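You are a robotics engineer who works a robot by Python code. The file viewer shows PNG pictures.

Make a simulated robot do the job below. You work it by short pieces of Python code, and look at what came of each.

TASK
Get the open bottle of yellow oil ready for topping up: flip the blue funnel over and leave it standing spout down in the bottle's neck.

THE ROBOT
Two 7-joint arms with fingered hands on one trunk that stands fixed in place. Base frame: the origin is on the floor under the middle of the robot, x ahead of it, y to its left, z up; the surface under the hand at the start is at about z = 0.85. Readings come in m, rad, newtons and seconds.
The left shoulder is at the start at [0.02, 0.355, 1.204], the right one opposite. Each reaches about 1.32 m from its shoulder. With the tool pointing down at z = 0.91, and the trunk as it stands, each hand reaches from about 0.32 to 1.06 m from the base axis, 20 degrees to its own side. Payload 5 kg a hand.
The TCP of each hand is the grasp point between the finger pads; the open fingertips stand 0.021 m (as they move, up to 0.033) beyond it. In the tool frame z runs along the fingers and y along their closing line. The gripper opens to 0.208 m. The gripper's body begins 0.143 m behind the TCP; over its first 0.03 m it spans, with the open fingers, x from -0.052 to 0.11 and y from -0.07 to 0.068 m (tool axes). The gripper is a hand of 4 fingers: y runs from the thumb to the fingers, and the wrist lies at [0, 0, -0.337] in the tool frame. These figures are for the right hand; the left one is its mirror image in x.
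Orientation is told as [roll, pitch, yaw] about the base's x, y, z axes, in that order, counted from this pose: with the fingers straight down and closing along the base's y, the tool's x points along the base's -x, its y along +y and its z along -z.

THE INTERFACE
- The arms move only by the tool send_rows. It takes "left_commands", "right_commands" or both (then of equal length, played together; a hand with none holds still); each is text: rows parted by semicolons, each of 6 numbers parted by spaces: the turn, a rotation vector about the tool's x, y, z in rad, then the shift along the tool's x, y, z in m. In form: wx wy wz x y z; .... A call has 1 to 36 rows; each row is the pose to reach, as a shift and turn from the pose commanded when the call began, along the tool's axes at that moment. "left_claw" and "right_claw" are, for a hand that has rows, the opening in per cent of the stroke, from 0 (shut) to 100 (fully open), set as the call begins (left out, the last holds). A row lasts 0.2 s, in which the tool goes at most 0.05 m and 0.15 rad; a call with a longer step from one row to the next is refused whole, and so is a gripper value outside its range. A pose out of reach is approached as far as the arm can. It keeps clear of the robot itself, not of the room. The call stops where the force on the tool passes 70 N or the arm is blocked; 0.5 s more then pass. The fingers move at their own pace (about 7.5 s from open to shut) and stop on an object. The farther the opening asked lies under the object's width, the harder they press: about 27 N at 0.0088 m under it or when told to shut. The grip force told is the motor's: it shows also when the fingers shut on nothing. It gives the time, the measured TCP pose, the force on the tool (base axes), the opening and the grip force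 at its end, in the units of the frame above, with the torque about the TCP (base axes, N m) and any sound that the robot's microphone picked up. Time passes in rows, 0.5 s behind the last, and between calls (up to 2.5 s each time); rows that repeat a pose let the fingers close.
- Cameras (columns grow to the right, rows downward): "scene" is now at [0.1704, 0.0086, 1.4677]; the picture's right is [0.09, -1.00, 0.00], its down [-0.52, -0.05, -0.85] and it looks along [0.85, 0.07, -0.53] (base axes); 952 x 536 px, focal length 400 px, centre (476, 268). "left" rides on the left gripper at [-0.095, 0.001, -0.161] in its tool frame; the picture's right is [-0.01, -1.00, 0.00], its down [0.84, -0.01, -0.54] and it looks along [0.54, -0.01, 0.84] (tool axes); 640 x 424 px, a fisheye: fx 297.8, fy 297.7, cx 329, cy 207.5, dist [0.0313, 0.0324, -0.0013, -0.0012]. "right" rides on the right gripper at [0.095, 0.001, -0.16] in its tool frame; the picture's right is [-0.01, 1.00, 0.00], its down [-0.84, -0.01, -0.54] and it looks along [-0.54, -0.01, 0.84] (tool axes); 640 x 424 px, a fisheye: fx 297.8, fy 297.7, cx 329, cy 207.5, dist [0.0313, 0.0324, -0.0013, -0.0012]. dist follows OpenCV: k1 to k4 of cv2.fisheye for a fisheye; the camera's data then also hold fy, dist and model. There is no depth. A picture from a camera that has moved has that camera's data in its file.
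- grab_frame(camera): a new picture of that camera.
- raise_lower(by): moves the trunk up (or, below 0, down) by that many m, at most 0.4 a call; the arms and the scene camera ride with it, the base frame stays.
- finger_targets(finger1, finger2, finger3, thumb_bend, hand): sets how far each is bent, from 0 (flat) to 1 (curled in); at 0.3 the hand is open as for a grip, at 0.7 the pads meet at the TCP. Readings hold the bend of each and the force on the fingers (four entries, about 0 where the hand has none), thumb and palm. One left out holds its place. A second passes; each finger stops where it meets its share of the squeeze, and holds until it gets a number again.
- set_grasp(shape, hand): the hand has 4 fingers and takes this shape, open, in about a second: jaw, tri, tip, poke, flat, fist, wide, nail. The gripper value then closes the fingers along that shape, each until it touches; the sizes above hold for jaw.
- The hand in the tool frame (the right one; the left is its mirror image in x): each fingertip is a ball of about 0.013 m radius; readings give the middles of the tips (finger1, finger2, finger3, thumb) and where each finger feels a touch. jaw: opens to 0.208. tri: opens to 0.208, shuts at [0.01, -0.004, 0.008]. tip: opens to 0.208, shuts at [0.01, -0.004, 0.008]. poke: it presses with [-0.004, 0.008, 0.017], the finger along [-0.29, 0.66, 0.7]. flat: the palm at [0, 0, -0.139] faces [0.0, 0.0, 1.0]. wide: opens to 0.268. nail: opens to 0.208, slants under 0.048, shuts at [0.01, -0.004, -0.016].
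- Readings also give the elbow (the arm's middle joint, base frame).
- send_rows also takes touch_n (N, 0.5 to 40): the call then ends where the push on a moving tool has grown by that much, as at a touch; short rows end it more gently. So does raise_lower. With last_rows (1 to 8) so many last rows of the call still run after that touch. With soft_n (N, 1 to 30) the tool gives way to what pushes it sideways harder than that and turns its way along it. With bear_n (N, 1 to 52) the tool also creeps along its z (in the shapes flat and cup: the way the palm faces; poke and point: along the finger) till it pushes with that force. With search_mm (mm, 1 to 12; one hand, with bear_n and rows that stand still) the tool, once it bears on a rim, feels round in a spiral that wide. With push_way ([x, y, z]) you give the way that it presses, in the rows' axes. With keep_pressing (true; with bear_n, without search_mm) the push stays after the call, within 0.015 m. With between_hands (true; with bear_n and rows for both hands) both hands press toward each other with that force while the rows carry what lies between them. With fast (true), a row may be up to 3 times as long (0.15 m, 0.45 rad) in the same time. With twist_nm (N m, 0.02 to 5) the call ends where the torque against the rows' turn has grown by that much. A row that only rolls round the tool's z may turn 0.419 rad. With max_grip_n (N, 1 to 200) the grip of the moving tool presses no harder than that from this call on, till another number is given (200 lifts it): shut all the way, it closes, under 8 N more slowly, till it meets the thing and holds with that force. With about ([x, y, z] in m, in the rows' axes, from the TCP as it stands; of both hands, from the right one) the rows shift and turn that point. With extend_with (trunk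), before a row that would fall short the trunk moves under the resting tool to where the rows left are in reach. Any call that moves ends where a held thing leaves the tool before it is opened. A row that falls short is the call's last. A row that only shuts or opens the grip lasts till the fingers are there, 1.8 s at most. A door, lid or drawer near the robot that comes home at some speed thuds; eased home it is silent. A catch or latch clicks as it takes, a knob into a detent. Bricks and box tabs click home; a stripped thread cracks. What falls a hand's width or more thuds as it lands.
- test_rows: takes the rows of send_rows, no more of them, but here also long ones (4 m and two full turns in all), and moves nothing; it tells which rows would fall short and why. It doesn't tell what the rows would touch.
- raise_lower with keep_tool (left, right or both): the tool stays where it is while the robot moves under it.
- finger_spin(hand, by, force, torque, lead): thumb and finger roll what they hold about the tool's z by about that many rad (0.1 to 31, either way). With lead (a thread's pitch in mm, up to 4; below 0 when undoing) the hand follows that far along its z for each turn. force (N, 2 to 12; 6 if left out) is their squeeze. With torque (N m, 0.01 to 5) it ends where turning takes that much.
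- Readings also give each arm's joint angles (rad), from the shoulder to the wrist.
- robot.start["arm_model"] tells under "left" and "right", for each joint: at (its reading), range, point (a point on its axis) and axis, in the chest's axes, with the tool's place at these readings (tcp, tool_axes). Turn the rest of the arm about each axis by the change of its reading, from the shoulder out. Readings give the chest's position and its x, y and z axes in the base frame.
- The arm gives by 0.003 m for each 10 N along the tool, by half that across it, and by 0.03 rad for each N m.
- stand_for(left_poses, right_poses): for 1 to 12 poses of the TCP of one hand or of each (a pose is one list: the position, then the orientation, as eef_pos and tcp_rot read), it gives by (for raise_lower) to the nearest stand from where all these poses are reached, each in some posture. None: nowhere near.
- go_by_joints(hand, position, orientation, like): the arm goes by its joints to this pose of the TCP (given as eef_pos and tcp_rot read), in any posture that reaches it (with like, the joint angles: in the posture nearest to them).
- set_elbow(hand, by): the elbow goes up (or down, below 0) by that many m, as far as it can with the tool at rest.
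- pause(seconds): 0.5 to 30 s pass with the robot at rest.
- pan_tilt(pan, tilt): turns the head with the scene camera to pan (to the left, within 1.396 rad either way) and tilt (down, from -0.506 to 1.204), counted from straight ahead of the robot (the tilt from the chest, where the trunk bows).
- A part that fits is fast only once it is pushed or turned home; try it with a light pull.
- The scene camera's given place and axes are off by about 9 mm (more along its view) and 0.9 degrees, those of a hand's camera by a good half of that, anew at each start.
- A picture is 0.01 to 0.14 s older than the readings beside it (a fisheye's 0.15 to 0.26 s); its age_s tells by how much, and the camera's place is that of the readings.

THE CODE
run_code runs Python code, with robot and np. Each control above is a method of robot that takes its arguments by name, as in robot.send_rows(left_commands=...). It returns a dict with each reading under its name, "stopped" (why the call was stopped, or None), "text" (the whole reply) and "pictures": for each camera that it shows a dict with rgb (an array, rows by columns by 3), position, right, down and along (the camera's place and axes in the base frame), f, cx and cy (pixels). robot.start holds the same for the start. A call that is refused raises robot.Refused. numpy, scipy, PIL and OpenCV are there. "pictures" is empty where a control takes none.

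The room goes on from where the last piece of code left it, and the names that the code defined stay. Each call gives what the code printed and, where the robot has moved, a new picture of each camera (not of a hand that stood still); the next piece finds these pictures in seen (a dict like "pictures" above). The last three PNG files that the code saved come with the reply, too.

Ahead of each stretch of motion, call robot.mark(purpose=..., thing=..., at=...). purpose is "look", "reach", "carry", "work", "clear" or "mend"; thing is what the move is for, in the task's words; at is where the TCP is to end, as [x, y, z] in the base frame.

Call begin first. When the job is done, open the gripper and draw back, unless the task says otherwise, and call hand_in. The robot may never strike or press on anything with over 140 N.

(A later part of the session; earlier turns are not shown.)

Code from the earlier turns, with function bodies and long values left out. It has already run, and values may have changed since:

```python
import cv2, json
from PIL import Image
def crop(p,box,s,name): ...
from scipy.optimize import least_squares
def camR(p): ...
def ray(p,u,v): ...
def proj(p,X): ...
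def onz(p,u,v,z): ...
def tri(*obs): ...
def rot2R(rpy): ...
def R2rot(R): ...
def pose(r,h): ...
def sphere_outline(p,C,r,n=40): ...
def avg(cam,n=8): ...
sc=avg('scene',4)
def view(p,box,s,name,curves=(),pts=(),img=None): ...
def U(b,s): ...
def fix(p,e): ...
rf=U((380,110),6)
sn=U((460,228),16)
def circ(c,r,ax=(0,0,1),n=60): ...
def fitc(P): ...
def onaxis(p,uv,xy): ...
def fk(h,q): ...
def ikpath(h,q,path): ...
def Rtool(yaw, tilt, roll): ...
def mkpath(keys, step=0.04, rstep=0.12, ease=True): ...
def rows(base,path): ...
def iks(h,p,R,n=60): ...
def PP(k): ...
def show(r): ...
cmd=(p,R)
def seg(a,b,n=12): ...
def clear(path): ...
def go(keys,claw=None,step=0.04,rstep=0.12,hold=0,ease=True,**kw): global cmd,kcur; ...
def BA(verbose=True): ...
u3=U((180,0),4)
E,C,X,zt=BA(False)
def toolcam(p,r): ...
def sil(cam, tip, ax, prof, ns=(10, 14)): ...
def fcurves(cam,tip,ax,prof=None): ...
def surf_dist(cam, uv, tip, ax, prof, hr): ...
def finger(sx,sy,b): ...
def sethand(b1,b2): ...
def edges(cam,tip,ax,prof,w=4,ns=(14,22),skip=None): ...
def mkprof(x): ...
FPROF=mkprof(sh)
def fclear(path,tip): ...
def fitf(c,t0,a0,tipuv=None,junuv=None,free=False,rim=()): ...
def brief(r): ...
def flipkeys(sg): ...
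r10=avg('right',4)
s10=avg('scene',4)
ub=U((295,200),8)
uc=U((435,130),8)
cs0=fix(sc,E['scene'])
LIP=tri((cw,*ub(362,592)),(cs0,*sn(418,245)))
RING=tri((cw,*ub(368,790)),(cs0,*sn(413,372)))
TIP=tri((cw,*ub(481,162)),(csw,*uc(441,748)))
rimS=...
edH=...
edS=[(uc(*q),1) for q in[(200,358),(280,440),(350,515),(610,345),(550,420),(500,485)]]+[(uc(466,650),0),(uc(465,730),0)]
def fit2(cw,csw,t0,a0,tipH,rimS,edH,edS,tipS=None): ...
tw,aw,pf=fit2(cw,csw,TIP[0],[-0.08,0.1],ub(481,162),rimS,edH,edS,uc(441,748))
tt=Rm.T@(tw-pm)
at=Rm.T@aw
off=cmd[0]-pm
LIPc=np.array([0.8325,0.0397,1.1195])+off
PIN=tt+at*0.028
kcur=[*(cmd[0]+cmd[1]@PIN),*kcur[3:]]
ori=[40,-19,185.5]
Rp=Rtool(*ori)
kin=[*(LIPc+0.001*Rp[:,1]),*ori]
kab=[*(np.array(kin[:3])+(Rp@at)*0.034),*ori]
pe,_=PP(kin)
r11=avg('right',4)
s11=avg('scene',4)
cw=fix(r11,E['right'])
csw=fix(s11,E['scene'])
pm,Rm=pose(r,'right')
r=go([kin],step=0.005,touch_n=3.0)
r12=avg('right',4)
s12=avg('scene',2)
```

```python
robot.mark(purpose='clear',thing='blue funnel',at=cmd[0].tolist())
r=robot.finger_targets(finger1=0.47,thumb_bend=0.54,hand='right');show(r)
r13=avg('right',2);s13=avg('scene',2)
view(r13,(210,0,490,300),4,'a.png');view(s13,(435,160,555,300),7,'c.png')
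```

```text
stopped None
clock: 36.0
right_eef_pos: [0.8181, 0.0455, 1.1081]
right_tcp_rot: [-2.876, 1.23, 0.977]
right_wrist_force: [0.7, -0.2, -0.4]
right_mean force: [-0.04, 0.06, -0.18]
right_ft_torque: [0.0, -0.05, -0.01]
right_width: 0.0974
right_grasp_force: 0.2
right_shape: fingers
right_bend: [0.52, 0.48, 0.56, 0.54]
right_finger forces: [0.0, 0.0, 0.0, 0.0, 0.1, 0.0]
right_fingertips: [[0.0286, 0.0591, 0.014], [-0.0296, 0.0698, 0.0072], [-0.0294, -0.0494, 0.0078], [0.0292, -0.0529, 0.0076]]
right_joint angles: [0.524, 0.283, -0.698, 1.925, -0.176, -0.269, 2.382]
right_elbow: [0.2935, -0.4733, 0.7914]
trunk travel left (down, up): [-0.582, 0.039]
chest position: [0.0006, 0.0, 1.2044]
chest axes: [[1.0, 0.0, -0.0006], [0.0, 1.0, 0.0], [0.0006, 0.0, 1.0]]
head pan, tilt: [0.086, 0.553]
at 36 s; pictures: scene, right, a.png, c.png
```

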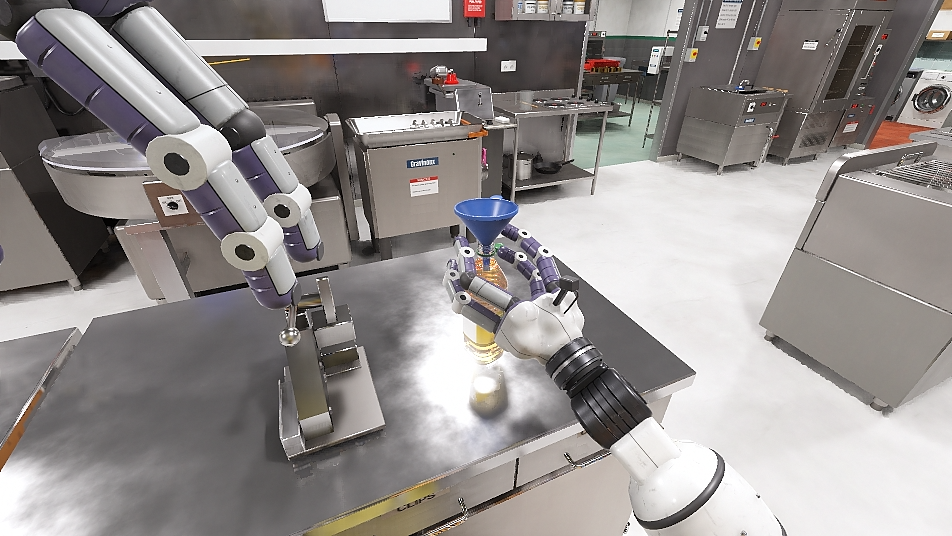

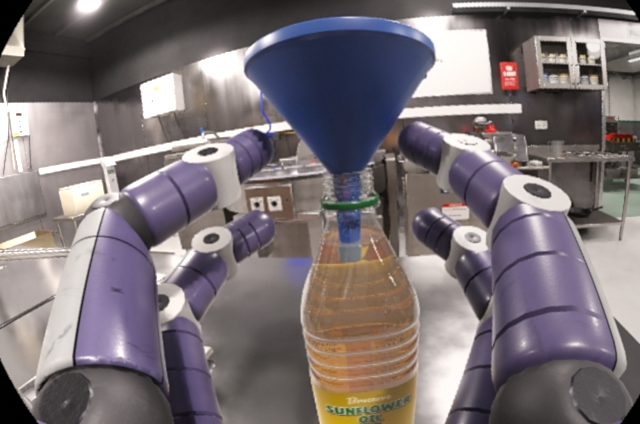

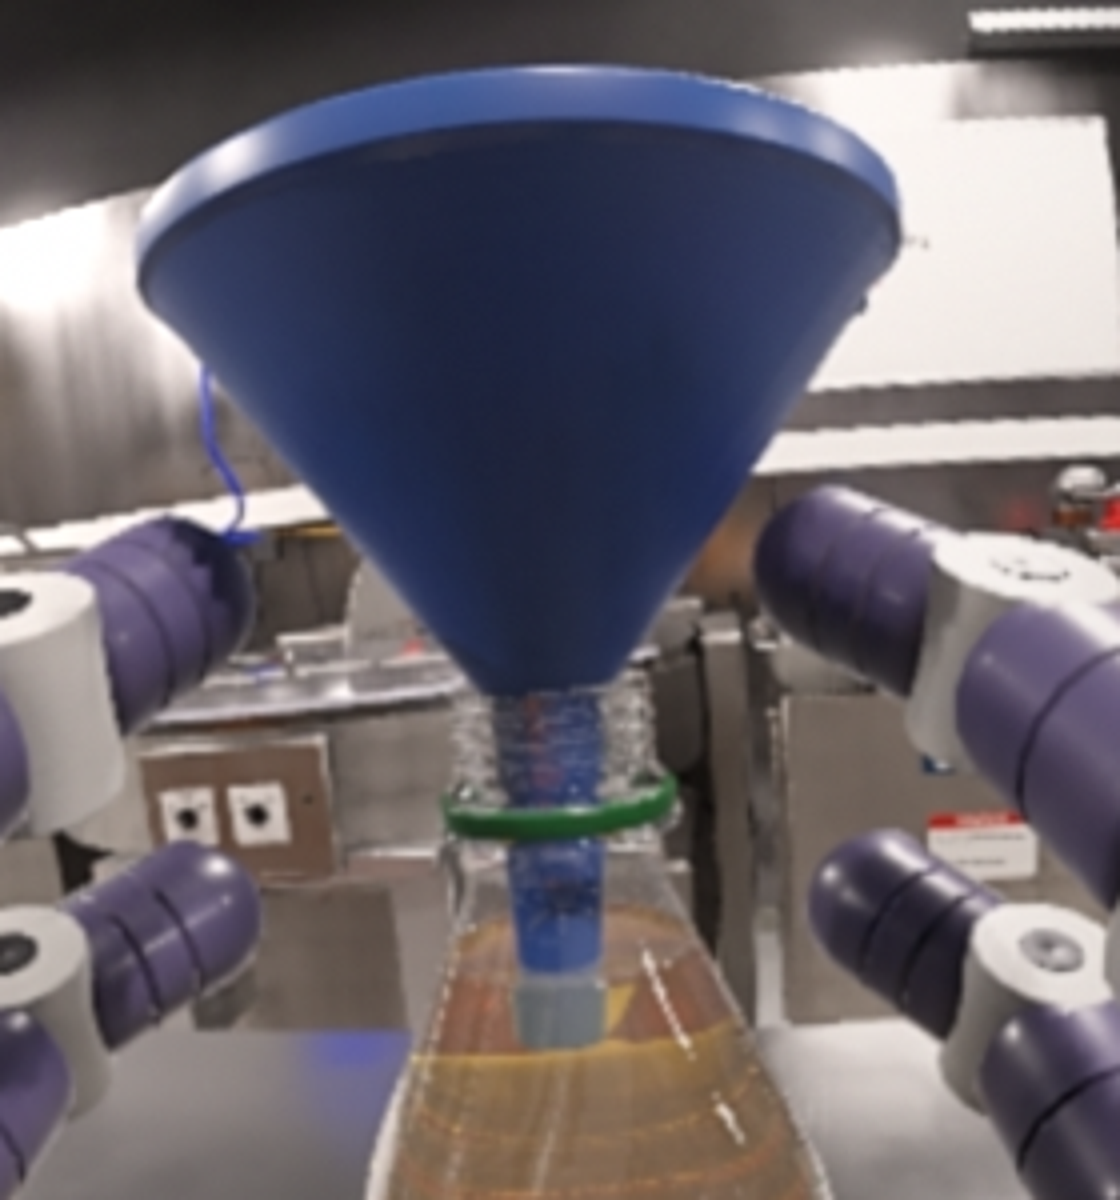

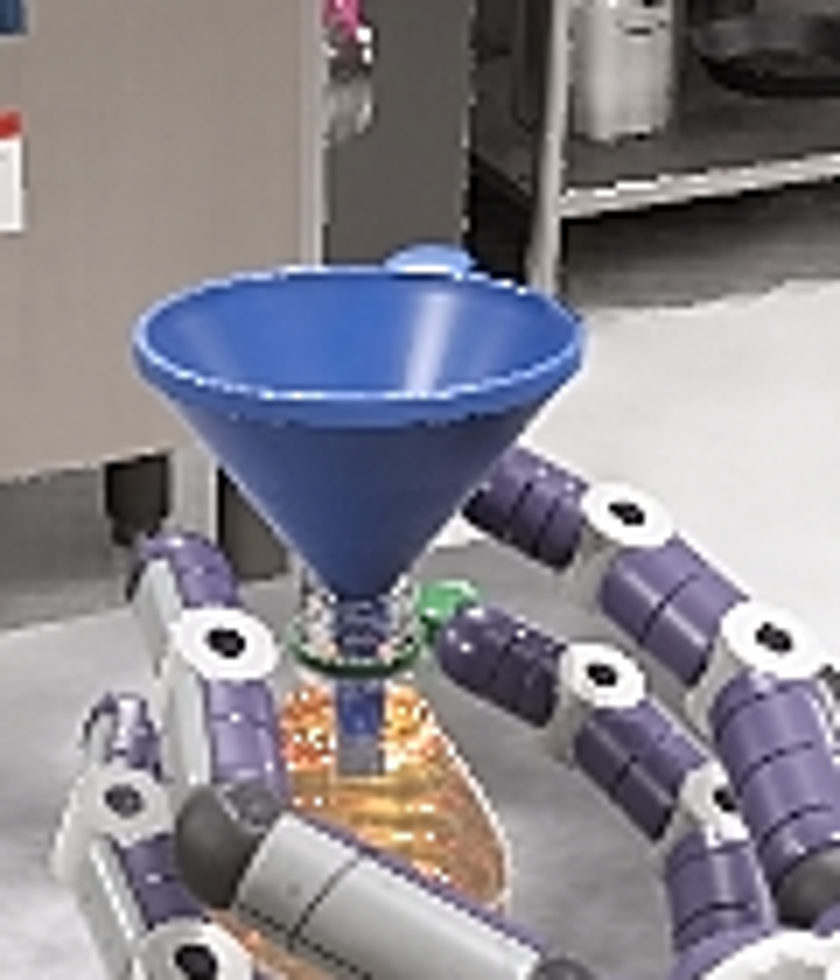

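```python
d=np.array([np.cos(np.radians(40)),np.sin(np.radians(40)),0]);p0=np.array(kcur[:3]);yv=cmd[1][:,1]
k1=[*(p0-0.09*d+0.003*yv),*kcur[3:]];k2=[*(p0-0.19*d+[0,-0.01,0.0]),40,-12,183]
t=robot.test_rows(right_commands=rows(cmd,mkpath([kcur,k1,k2],0.02)))['text'];print(t)
if t.startswith('every'):
    robot.mark(purpose='clear',thing='blue funnel',at=PP(k2)[0].tolist())
    r=go([k1],step=0.018)
    if r['stopped'] is None: r=go([k2],claw=100,step=0.015)
```

```text
every row is in reach
right fingertips at the last pose, as now bent (base frame): [[0.717, -0.128, 1.136], [0.727, -0.13, 1.078], [0.649, -0.039, 1.084], [0.64, -0.047, 1.141]]
stopped None
clock: 37.9
right_eef_pos: [0.7514, -0.012, 1.1065]
right_tcp_rot: [-2.873, 1.229, 0.98]
right_wrist_force: [0.0, 0.3, 0.7]
right_ft_torque: [0.01, -0.01, -0.01]
right_width: 0.1113
right_grasp_force: 0.1
right_shape: fingers
right_bend: [0.47, 0.48, 0.56, 0.54]
right_finger forces: [0.0, 0.0, 0.1, 0.1, 0.0, 0.0]
right_fingertips: [[0.0287, 0.0724, 0.0078], [-0.0296, 0.0698, 0.0072], [-0.0294, -0.0494, 0.0078], [0.0302, -0.0538, 0.009]]
right_joint angles: [0.412, 0.412, -0.658, 2.119, -0.166, -0.302, 2.405]
right_elbow: [0.2378, -0.5415, 0.7796]
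right joints allow a turn about the tool's z of: [2.269, -6.283]
trunk travel left (down, up): [-0.582, 0.039]
chest position: [0.0007, 0.0001, 1.2041]
chest axes: [[1.0, 0.0001, -0.0007], [-0.0001, 1.0, -0.0001], [0.0007, 0.0001, 1.0]]
head pan, tilt: [0.086, 0.553]
rows 7 err [ 0.0003  0.0019 -0.001 ] [-0.0025 -0.0023 -0.0026]
stopped None
clock: 40.5
right_eef_pos: [0.6728, -0.0869, 1.1089]
right_tcp_rot: [-2.894, 1.35, 0.949]
right_wrist_force: [0.5, -0.1, 0.5]
right_ft_torque: [-0.01, 0.02, 0.01]
right_width: 0.2071
right_grasp_force: 0.0
right_shape: tip
right_bend: [0.3, 0.3, 0.3, 0.3]
right_finger forces: [0.0, 0.0, 0.0, 0.1, 0.1, 0.1]
right_fingertips: [[0.0292, 0.1174, 0.0091], [-0.0283, 0.117, 0.0086], [-0.0291, -0.1168, 0.0077], [0.0293, -0.1168, 0.0082]]
right_joint angles: [0.356, 0.67, -0.625, 2.375, -0.054, -0.457, 2.431]
right_elbow: [0.1923, -0.6552, 0.8266]
right joints allow a turn about the tool's z of: [2.094, -6.283]
trunk travel left (down, up): [-0.582, 0.039]
chest position: [0.0006, 0.0, 1.2044]
chest axes: [[1.0, 0.0, -0.0006], [0.0, 1.0, 0.0], [0.0006, 0.0, 1.0]]
head pan, tilt: [0.086, 0.553]
rows 10 err [ 0.0009 -0.      0.0011] [-0.0023  0.0046  0.002 ]
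at 41 s; pictures: scene, right
```

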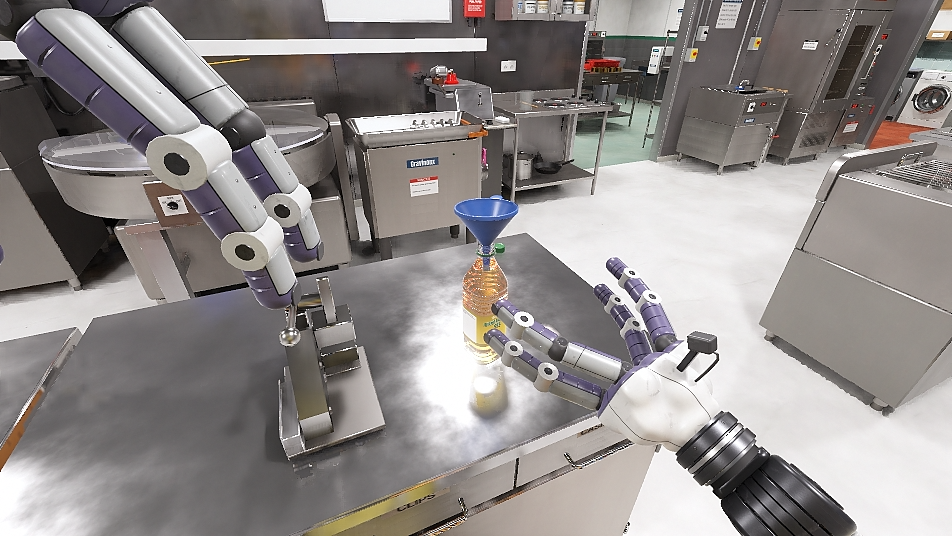

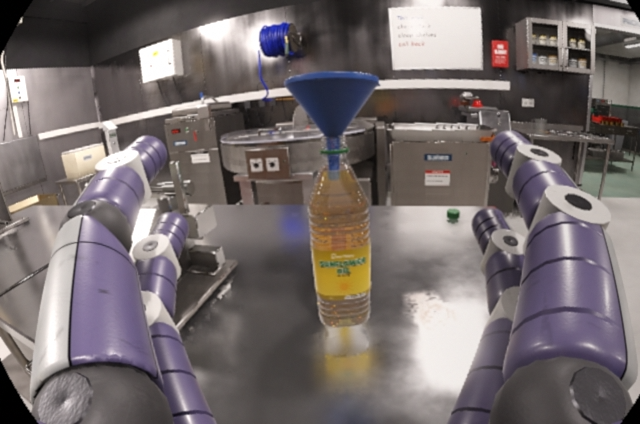

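```python
r14=avg('right',3);s14=avg('scene',3);cw=fix(r14,E['right']);csw=fix(s14,E['scene'])
ud=U((435,160),7);uh=U((210,0),4)
rimS=[ud(*q) for q in[(138,342),(170,302),(250,277),(350,268),(500,283),(560,308),(582,340),(550,370),(470,390),(360,398),(250,391),(170,370)]]
edH=[(uh(*q),1) for q in[(200,362),(305,485),(400,595),(465,668),(850,328),(810,390),(750,475),(660,615)]]
edS=[(ud(*q),1) for q in[(200,440),(280,545),(520,435),(440,540)]]
t,a,pf2=fit2(fix(r13,E['right']),fix(s13,E['scene']),[0.83,0.039,1.06],[0.05,0],uh(562,1035),rimS,edH,edS)
print('tip',t,'depth under lip',LIPc[2]-t[2],'axis',a)
view(r14,(270,55,400,215),7,'a.png',fcurves(cw,t,a,pf2));view(s14,(435,180,545,300),8,'b.png',fcurves(csw,t,a,pf2))
Image.fromarray(np.hstack([cv2.resize(q['rgb'][190:470,260:580],None,fx=2,fy=2,interpolation=cv2.INTER_CUBIC) for q in(sc,s14)])).save('c.png')
```

```text
[0.8247 0.038  1.0671 0.0968 0.0232 0.9903 0.0564] rms 0.7326589539952991 tilt 5.682707954261306
tip [0.8247 0.038  1.0671] depth under lip 0.05169771200983253 axis [0.0963 0.0231 0.9951]
at 41 s; pictures: a.png, b.png, c.png
```

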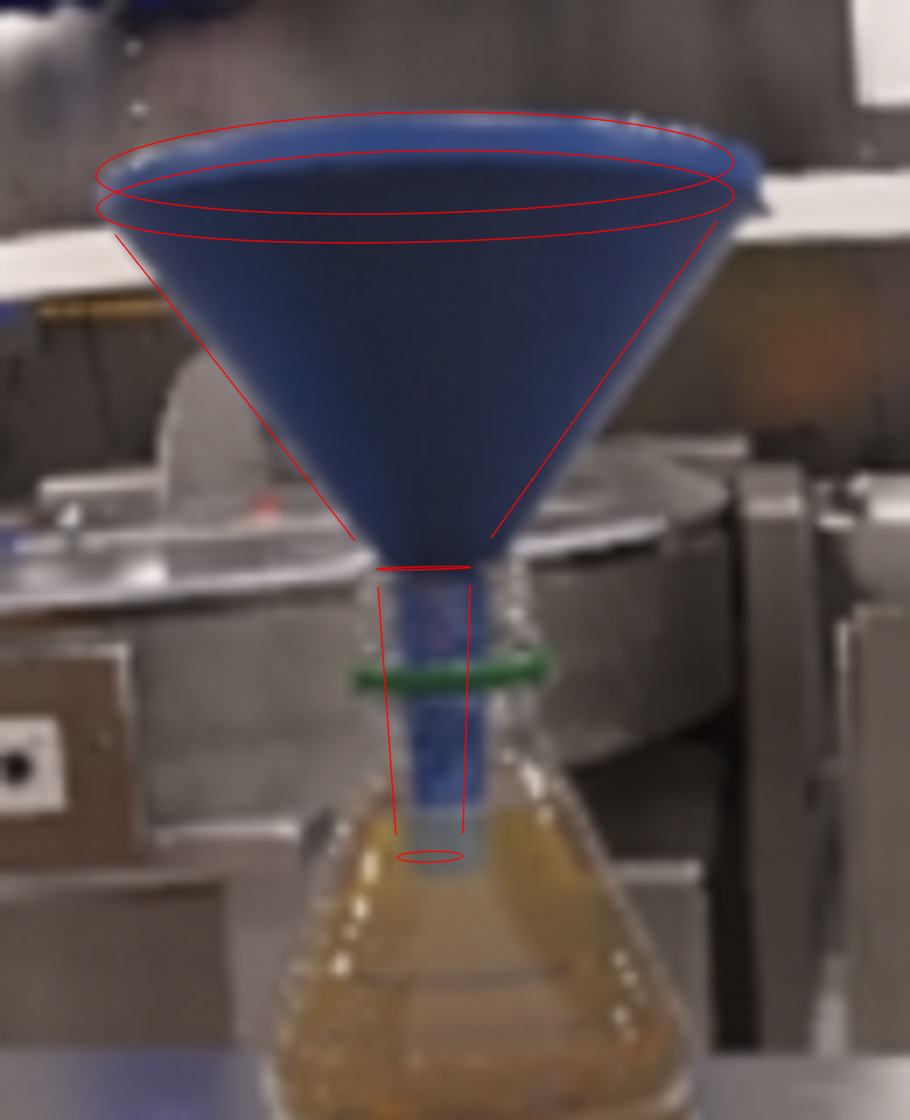

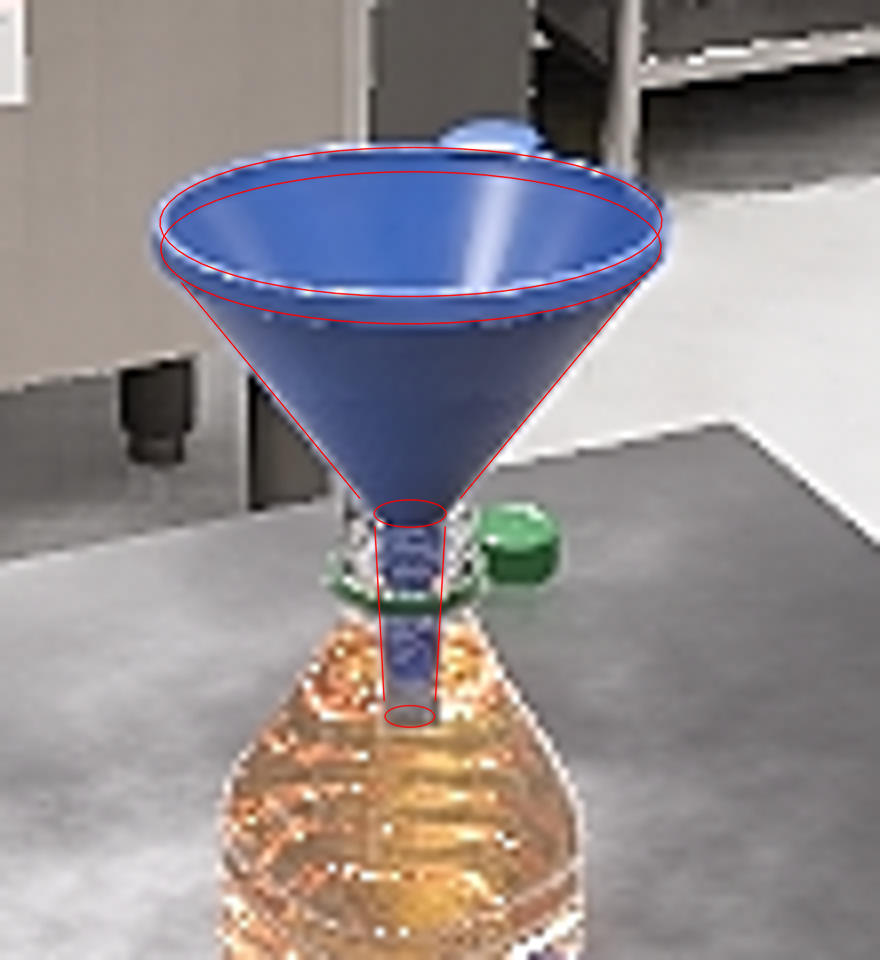

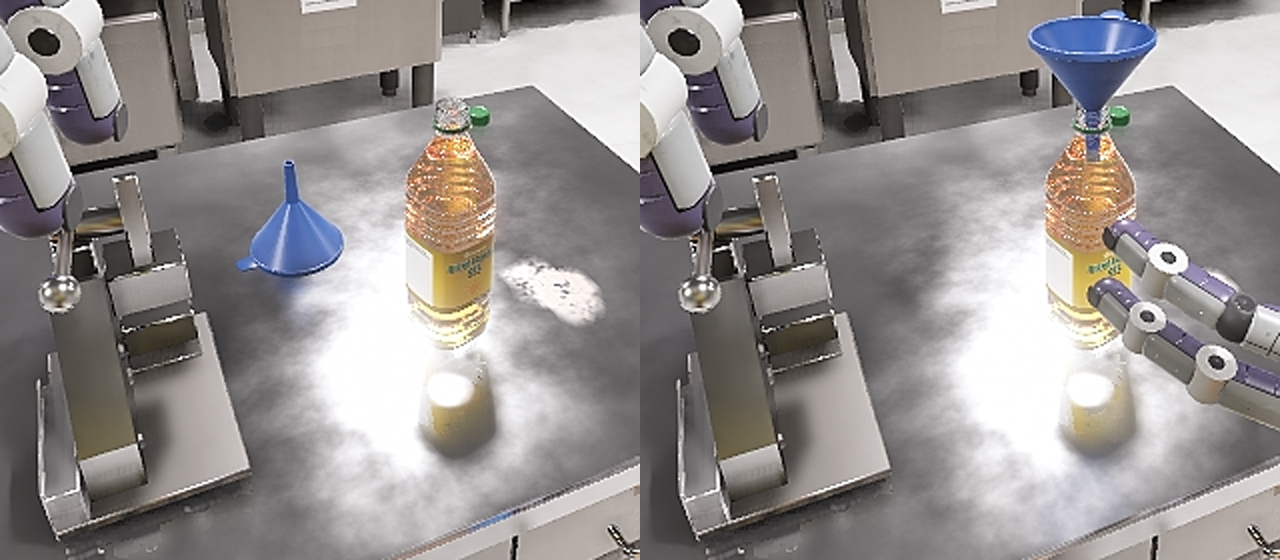

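Request:
hand_in()

```text
Handed in.
```

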